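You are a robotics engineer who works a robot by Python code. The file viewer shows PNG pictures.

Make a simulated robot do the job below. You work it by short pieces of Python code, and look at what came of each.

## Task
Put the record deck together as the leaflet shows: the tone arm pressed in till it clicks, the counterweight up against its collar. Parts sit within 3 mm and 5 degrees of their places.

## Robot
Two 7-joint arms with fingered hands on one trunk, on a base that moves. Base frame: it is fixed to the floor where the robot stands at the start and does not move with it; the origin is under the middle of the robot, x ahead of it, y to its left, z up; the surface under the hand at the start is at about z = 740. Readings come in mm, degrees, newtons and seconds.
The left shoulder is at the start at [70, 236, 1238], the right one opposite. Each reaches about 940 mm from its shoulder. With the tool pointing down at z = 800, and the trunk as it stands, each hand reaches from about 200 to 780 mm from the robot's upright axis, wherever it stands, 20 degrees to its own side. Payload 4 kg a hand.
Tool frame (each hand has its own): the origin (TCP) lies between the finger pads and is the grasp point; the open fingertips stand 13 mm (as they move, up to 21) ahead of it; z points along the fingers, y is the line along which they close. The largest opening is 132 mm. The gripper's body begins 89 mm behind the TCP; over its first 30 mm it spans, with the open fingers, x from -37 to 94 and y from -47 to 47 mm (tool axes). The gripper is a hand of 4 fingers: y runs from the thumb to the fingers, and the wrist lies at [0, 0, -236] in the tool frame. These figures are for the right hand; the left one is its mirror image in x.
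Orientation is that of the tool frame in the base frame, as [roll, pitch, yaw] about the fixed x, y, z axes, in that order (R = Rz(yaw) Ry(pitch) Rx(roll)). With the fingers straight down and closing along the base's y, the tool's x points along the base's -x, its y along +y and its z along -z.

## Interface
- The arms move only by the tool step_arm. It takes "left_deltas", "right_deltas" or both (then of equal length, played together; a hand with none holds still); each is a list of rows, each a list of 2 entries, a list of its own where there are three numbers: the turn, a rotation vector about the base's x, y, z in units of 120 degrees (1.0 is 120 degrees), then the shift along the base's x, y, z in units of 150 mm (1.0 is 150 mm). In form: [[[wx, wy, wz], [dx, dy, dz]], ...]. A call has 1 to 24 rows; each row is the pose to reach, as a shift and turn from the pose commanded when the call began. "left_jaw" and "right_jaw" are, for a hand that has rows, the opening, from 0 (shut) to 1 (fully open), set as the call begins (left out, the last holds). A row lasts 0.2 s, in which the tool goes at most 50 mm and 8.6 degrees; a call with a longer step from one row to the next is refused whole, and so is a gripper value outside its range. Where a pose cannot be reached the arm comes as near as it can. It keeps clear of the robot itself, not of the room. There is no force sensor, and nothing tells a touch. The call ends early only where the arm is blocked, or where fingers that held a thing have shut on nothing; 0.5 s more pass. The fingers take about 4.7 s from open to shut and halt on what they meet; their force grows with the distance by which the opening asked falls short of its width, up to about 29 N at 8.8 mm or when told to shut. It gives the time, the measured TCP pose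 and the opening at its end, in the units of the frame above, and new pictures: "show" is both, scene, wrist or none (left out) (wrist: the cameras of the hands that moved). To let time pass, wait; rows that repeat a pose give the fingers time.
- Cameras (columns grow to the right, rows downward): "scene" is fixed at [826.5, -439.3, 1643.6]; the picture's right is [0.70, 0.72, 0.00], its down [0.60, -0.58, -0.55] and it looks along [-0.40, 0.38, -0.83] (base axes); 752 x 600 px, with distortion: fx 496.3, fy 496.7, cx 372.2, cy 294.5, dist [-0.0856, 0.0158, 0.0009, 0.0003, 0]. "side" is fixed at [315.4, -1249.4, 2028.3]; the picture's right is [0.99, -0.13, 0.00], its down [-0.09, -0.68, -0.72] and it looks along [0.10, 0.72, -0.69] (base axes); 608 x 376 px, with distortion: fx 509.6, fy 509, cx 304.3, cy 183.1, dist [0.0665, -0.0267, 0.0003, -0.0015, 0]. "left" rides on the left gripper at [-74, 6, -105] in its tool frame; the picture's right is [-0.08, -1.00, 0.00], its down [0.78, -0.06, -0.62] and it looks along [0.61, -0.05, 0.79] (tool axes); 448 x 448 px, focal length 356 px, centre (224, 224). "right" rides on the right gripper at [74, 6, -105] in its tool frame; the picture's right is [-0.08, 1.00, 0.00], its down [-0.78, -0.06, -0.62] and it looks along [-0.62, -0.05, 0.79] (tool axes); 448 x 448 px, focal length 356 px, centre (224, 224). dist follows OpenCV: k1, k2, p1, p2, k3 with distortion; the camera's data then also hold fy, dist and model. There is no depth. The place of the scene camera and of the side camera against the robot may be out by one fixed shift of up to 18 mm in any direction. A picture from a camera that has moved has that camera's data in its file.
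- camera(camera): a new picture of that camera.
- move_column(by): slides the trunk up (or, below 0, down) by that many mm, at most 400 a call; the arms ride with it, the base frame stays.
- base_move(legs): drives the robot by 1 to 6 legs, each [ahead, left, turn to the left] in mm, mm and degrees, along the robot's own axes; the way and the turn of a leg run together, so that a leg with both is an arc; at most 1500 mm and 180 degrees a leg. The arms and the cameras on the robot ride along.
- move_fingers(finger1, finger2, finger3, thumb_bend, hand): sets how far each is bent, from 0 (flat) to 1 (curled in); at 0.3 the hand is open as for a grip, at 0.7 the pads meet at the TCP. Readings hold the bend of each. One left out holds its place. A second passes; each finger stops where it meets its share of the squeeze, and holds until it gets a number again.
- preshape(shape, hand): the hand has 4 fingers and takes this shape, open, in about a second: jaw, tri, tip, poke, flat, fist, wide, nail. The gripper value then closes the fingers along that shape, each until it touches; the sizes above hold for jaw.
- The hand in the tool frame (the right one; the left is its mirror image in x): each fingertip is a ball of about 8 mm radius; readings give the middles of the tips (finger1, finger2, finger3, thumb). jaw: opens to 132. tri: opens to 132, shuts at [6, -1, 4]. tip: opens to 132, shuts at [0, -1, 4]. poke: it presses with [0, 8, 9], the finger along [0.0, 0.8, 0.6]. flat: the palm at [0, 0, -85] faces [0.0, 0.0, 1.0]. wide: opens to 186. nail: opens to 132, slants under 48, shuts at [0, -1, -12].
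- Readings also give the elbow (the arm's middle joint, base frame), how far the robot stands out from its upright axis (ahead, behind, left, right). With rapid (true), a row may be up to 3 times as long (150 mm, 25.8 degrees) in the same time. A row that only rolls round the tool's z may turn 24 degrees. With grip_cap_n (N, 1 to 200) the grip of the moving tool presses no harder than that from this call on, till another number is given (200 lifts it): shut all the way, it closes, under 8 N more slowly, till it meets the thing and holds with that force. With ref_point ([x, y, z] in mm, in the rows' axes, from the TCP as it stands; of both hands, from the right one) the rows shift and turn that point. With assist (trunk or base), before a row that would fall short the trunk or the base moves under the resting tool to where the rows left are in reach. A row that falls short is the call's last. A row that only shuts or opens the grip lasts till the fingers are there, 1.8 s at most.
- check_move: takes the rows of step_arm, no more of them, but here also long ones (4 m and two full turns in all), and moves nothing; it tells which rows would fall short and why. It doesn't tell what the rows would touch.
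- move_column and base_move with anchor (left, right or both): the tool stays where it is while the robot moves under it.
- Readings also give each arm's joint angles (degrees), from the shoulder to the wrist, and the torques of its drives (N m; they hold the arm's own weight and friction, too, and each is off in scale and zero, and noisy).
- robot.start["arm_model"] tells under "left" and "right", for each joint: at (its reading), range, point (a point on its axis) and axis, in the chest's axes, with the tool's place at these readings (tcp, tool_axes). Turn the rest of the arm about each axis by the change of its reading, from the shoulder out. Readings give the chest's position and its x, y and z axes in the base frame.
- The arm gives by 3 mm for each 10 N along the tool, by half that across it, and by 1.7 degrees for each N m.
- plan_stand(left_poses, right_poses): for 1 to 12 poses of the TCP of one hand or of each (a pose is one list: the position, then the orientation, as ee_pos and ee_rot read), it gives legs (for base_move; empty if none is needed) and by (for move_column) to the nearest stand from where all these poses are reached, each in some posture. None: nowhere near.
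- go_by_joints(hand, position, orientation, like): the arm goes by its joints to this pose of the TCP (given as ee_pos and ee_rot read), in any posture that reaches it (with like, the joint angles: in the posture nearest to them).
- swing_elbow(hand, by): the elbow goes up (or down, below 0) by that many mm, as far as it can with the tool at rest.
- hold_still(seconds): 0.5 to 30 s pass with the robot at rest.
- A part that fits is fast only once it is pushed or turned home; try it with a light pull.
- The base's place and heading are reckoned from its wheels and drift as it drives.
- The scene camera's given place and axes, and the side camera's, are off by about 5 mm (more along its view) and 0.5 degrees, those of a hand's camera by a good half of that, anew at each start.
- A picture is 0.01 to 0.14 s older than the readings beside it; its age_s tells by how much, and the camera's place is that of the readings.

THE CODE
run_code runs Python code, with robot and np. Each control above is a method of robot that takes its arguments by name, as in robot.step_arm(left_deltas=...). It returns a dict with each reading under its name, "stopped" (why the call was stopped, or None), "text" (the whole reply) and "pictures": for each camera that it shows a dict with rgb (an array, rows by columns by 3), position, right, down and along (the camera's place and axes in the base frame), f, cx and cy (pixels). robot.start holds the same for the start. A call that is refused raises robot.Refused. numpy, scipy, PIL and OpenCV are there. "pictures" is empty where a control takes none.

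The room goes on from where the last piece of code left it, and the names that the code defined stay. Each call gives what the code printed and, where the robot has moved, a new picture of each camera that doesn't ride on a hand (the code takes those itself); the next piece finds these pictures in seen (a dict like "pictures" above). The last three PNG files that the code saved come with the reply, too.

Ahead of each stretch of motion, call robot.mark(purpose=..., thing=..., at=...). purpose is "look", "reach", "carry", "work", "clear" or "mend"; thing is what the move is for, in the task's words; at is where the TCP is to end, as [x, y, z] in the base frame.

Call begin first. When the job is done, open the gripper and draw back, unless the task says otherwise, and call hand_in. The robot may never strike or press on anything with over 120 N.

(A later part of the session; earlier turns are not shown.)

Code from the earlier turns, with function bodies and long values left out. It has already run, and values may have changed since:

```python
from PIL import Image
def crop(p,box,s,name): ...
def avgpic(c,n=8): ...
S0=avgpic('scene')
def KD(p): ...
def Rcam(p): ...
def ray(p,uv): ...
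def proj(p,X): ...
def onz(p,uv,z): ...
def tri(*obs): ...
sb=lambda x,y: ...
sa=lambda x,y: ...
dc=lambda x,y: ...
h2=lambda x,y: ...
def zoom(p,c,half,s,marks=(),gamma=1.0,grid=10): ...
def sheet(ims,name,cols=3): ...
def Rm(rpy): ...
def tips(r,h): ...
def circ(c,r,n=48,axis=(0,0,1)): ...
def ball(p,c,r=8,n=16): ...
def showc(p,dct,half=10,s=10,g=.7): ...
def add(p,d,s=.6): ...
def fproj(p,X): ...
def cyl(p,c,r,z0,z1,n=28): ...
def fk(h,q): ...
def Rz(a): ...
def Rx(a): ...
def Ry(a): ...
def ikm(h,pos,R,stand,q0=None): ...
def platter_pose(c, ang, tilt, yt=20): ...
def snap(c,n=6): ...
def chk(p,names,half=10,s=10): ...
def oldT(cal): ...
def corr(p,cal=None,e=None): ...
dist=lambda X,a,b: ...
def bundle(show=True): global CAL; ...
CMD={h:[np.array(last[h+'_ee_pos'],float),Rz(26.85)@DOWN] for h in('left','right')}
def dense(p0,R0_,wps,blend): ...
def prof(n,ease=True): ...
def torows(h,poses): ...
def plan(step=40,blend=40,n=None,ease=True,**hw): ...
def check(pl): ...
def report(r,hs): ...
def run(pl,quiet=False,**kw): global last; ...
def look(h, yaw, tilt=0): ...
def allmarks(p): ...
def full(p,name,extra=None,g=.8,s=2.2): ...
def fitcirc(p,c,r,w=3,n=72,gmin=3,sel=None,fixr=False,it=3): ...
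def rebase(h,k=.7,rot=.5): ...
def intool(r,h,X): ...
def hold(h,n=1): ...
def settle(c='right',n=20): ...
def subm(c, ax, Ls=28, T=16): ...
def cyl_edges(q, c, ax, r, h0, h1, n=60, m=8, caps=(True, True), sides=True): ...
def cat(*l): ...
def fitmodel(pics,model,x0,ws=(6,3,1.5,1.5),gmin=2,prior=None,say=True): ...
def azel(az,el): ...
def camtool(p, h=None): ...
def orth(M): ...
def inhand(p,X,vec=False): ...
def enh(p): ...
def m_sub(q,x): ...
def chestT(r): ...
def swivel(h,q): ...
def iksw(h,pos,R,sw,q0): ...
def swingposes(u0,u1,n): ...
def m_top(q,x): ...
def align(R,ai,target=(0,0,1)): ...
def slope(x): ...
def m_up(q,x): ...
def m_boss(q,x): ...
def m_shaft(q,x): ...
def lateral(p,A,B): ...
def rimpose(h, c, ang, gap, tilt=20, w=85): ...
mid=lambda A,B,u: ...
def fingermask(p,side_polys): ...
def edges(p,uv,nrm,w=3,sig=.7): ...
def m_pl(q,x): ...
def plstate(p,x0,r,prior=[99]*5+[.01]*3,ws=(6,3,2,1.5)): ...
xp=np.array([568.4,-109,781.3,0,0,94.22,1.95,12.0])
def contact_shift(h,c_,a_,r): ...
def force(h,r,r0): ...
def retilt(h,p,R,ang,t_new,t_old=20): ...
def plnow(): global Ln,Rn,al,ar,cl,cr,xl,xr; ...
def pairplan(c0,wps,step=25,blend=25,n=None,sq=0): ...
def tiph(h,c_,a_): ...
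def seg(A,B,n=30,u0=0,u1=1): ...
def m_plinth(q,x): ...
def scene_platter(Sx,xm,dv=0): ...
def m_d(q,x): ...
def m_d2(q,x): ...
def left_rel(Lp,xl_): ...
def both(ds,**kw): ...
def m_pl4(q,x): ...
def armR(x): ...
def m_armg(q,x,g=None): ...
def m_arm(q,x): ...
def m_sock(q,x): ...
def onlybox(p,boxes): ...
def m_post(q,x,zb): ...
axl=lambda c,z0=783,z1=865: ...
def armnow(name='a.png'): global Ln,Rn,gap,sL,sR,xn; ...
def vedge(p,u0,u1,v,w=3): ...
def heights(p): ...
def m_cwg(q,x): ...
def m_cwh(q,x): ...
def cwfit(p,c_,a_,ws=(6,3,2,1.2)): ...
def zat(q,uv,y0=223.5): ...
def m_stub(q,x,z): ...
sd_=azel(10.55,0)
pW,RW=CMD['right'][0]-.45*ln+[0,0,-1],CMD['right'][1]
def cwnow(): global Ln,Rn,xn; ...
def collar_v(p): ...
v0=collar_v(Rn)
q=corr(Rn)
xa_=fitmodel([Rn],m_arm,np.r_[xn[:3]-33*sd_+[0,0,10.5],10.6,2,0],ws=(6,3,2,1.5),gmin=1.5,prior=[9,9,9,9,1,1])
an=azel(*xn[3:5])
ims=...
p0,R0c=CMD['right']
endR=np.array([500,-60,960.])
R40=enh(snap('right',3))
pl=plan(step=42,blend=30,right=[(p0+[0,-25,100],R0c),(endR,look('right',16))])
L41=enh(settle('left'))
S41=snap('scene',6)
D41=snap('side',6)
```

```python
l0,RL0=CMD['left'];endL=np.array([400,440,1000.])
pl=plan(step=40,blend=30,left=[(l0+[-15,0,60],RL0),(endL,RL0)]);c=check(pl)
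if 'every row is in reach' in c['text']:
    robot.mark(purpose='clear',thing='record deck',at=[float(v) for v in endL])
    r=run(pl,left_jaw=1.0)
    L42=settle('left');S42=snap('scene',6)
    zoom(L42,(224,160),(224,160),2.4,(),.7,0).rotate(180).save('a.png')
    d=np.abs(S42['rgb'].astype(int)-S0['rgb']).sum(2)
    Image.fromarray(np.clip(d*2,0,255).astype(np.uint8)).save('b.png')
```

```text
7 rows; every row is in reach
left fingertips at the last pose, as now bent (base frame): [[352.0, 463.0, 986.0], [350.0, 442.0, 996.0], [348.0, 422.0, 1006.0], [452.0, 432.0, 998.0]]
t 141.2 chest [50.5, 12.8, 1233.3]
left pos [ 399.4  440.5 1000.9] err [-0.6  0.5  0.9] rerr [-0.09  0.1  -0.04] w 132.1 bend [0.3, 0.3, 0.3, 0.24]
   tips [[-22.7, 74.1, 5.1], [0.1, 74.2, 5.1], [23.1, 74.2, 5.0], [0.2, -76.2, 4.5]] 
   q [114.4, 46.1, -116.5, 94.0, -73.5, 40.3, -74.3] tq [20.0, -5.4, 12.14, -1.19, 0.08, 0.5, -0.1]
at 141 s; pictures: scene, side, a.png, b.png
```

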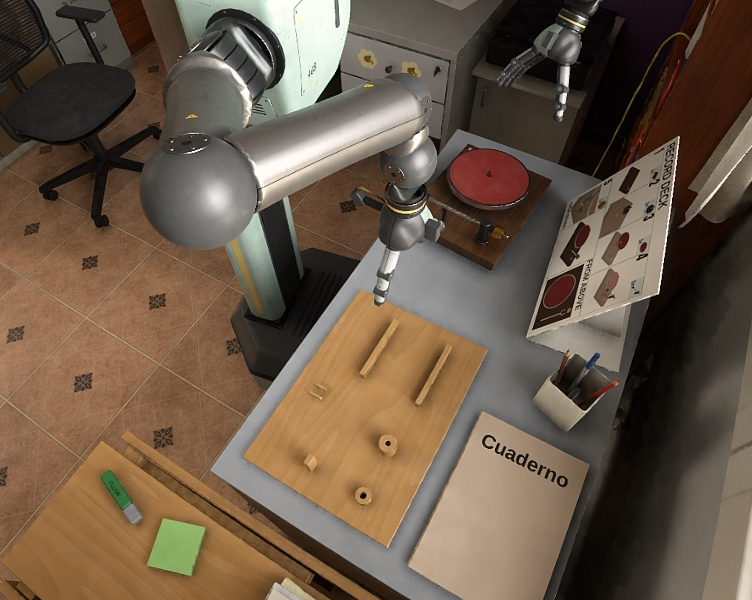

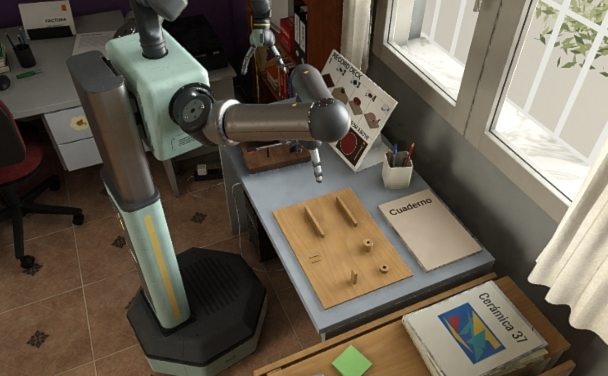

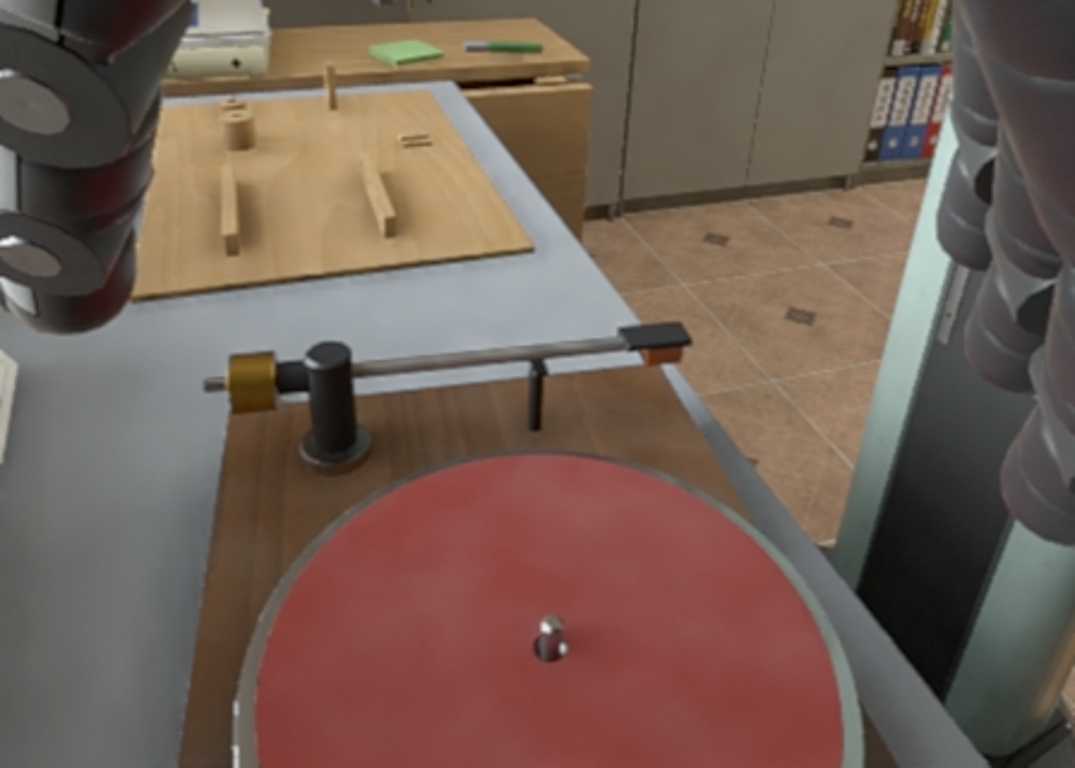

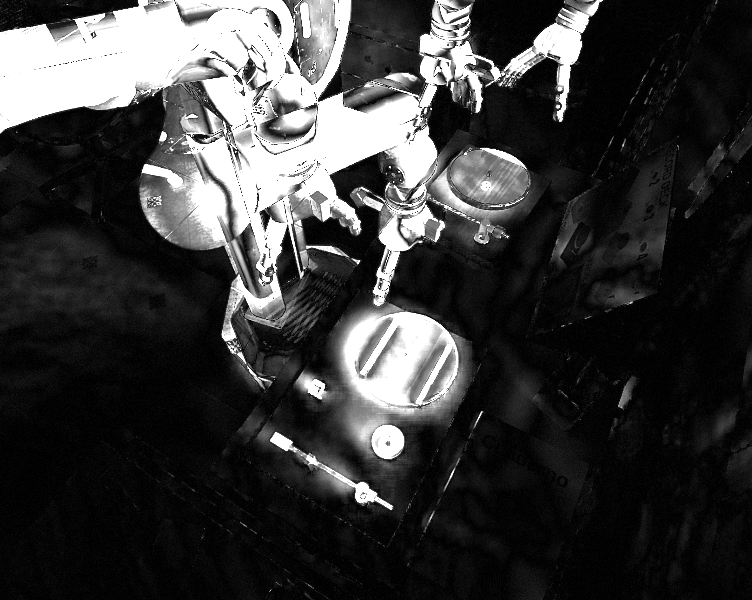

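Request:
hand_in()

```text
Handed in.
```

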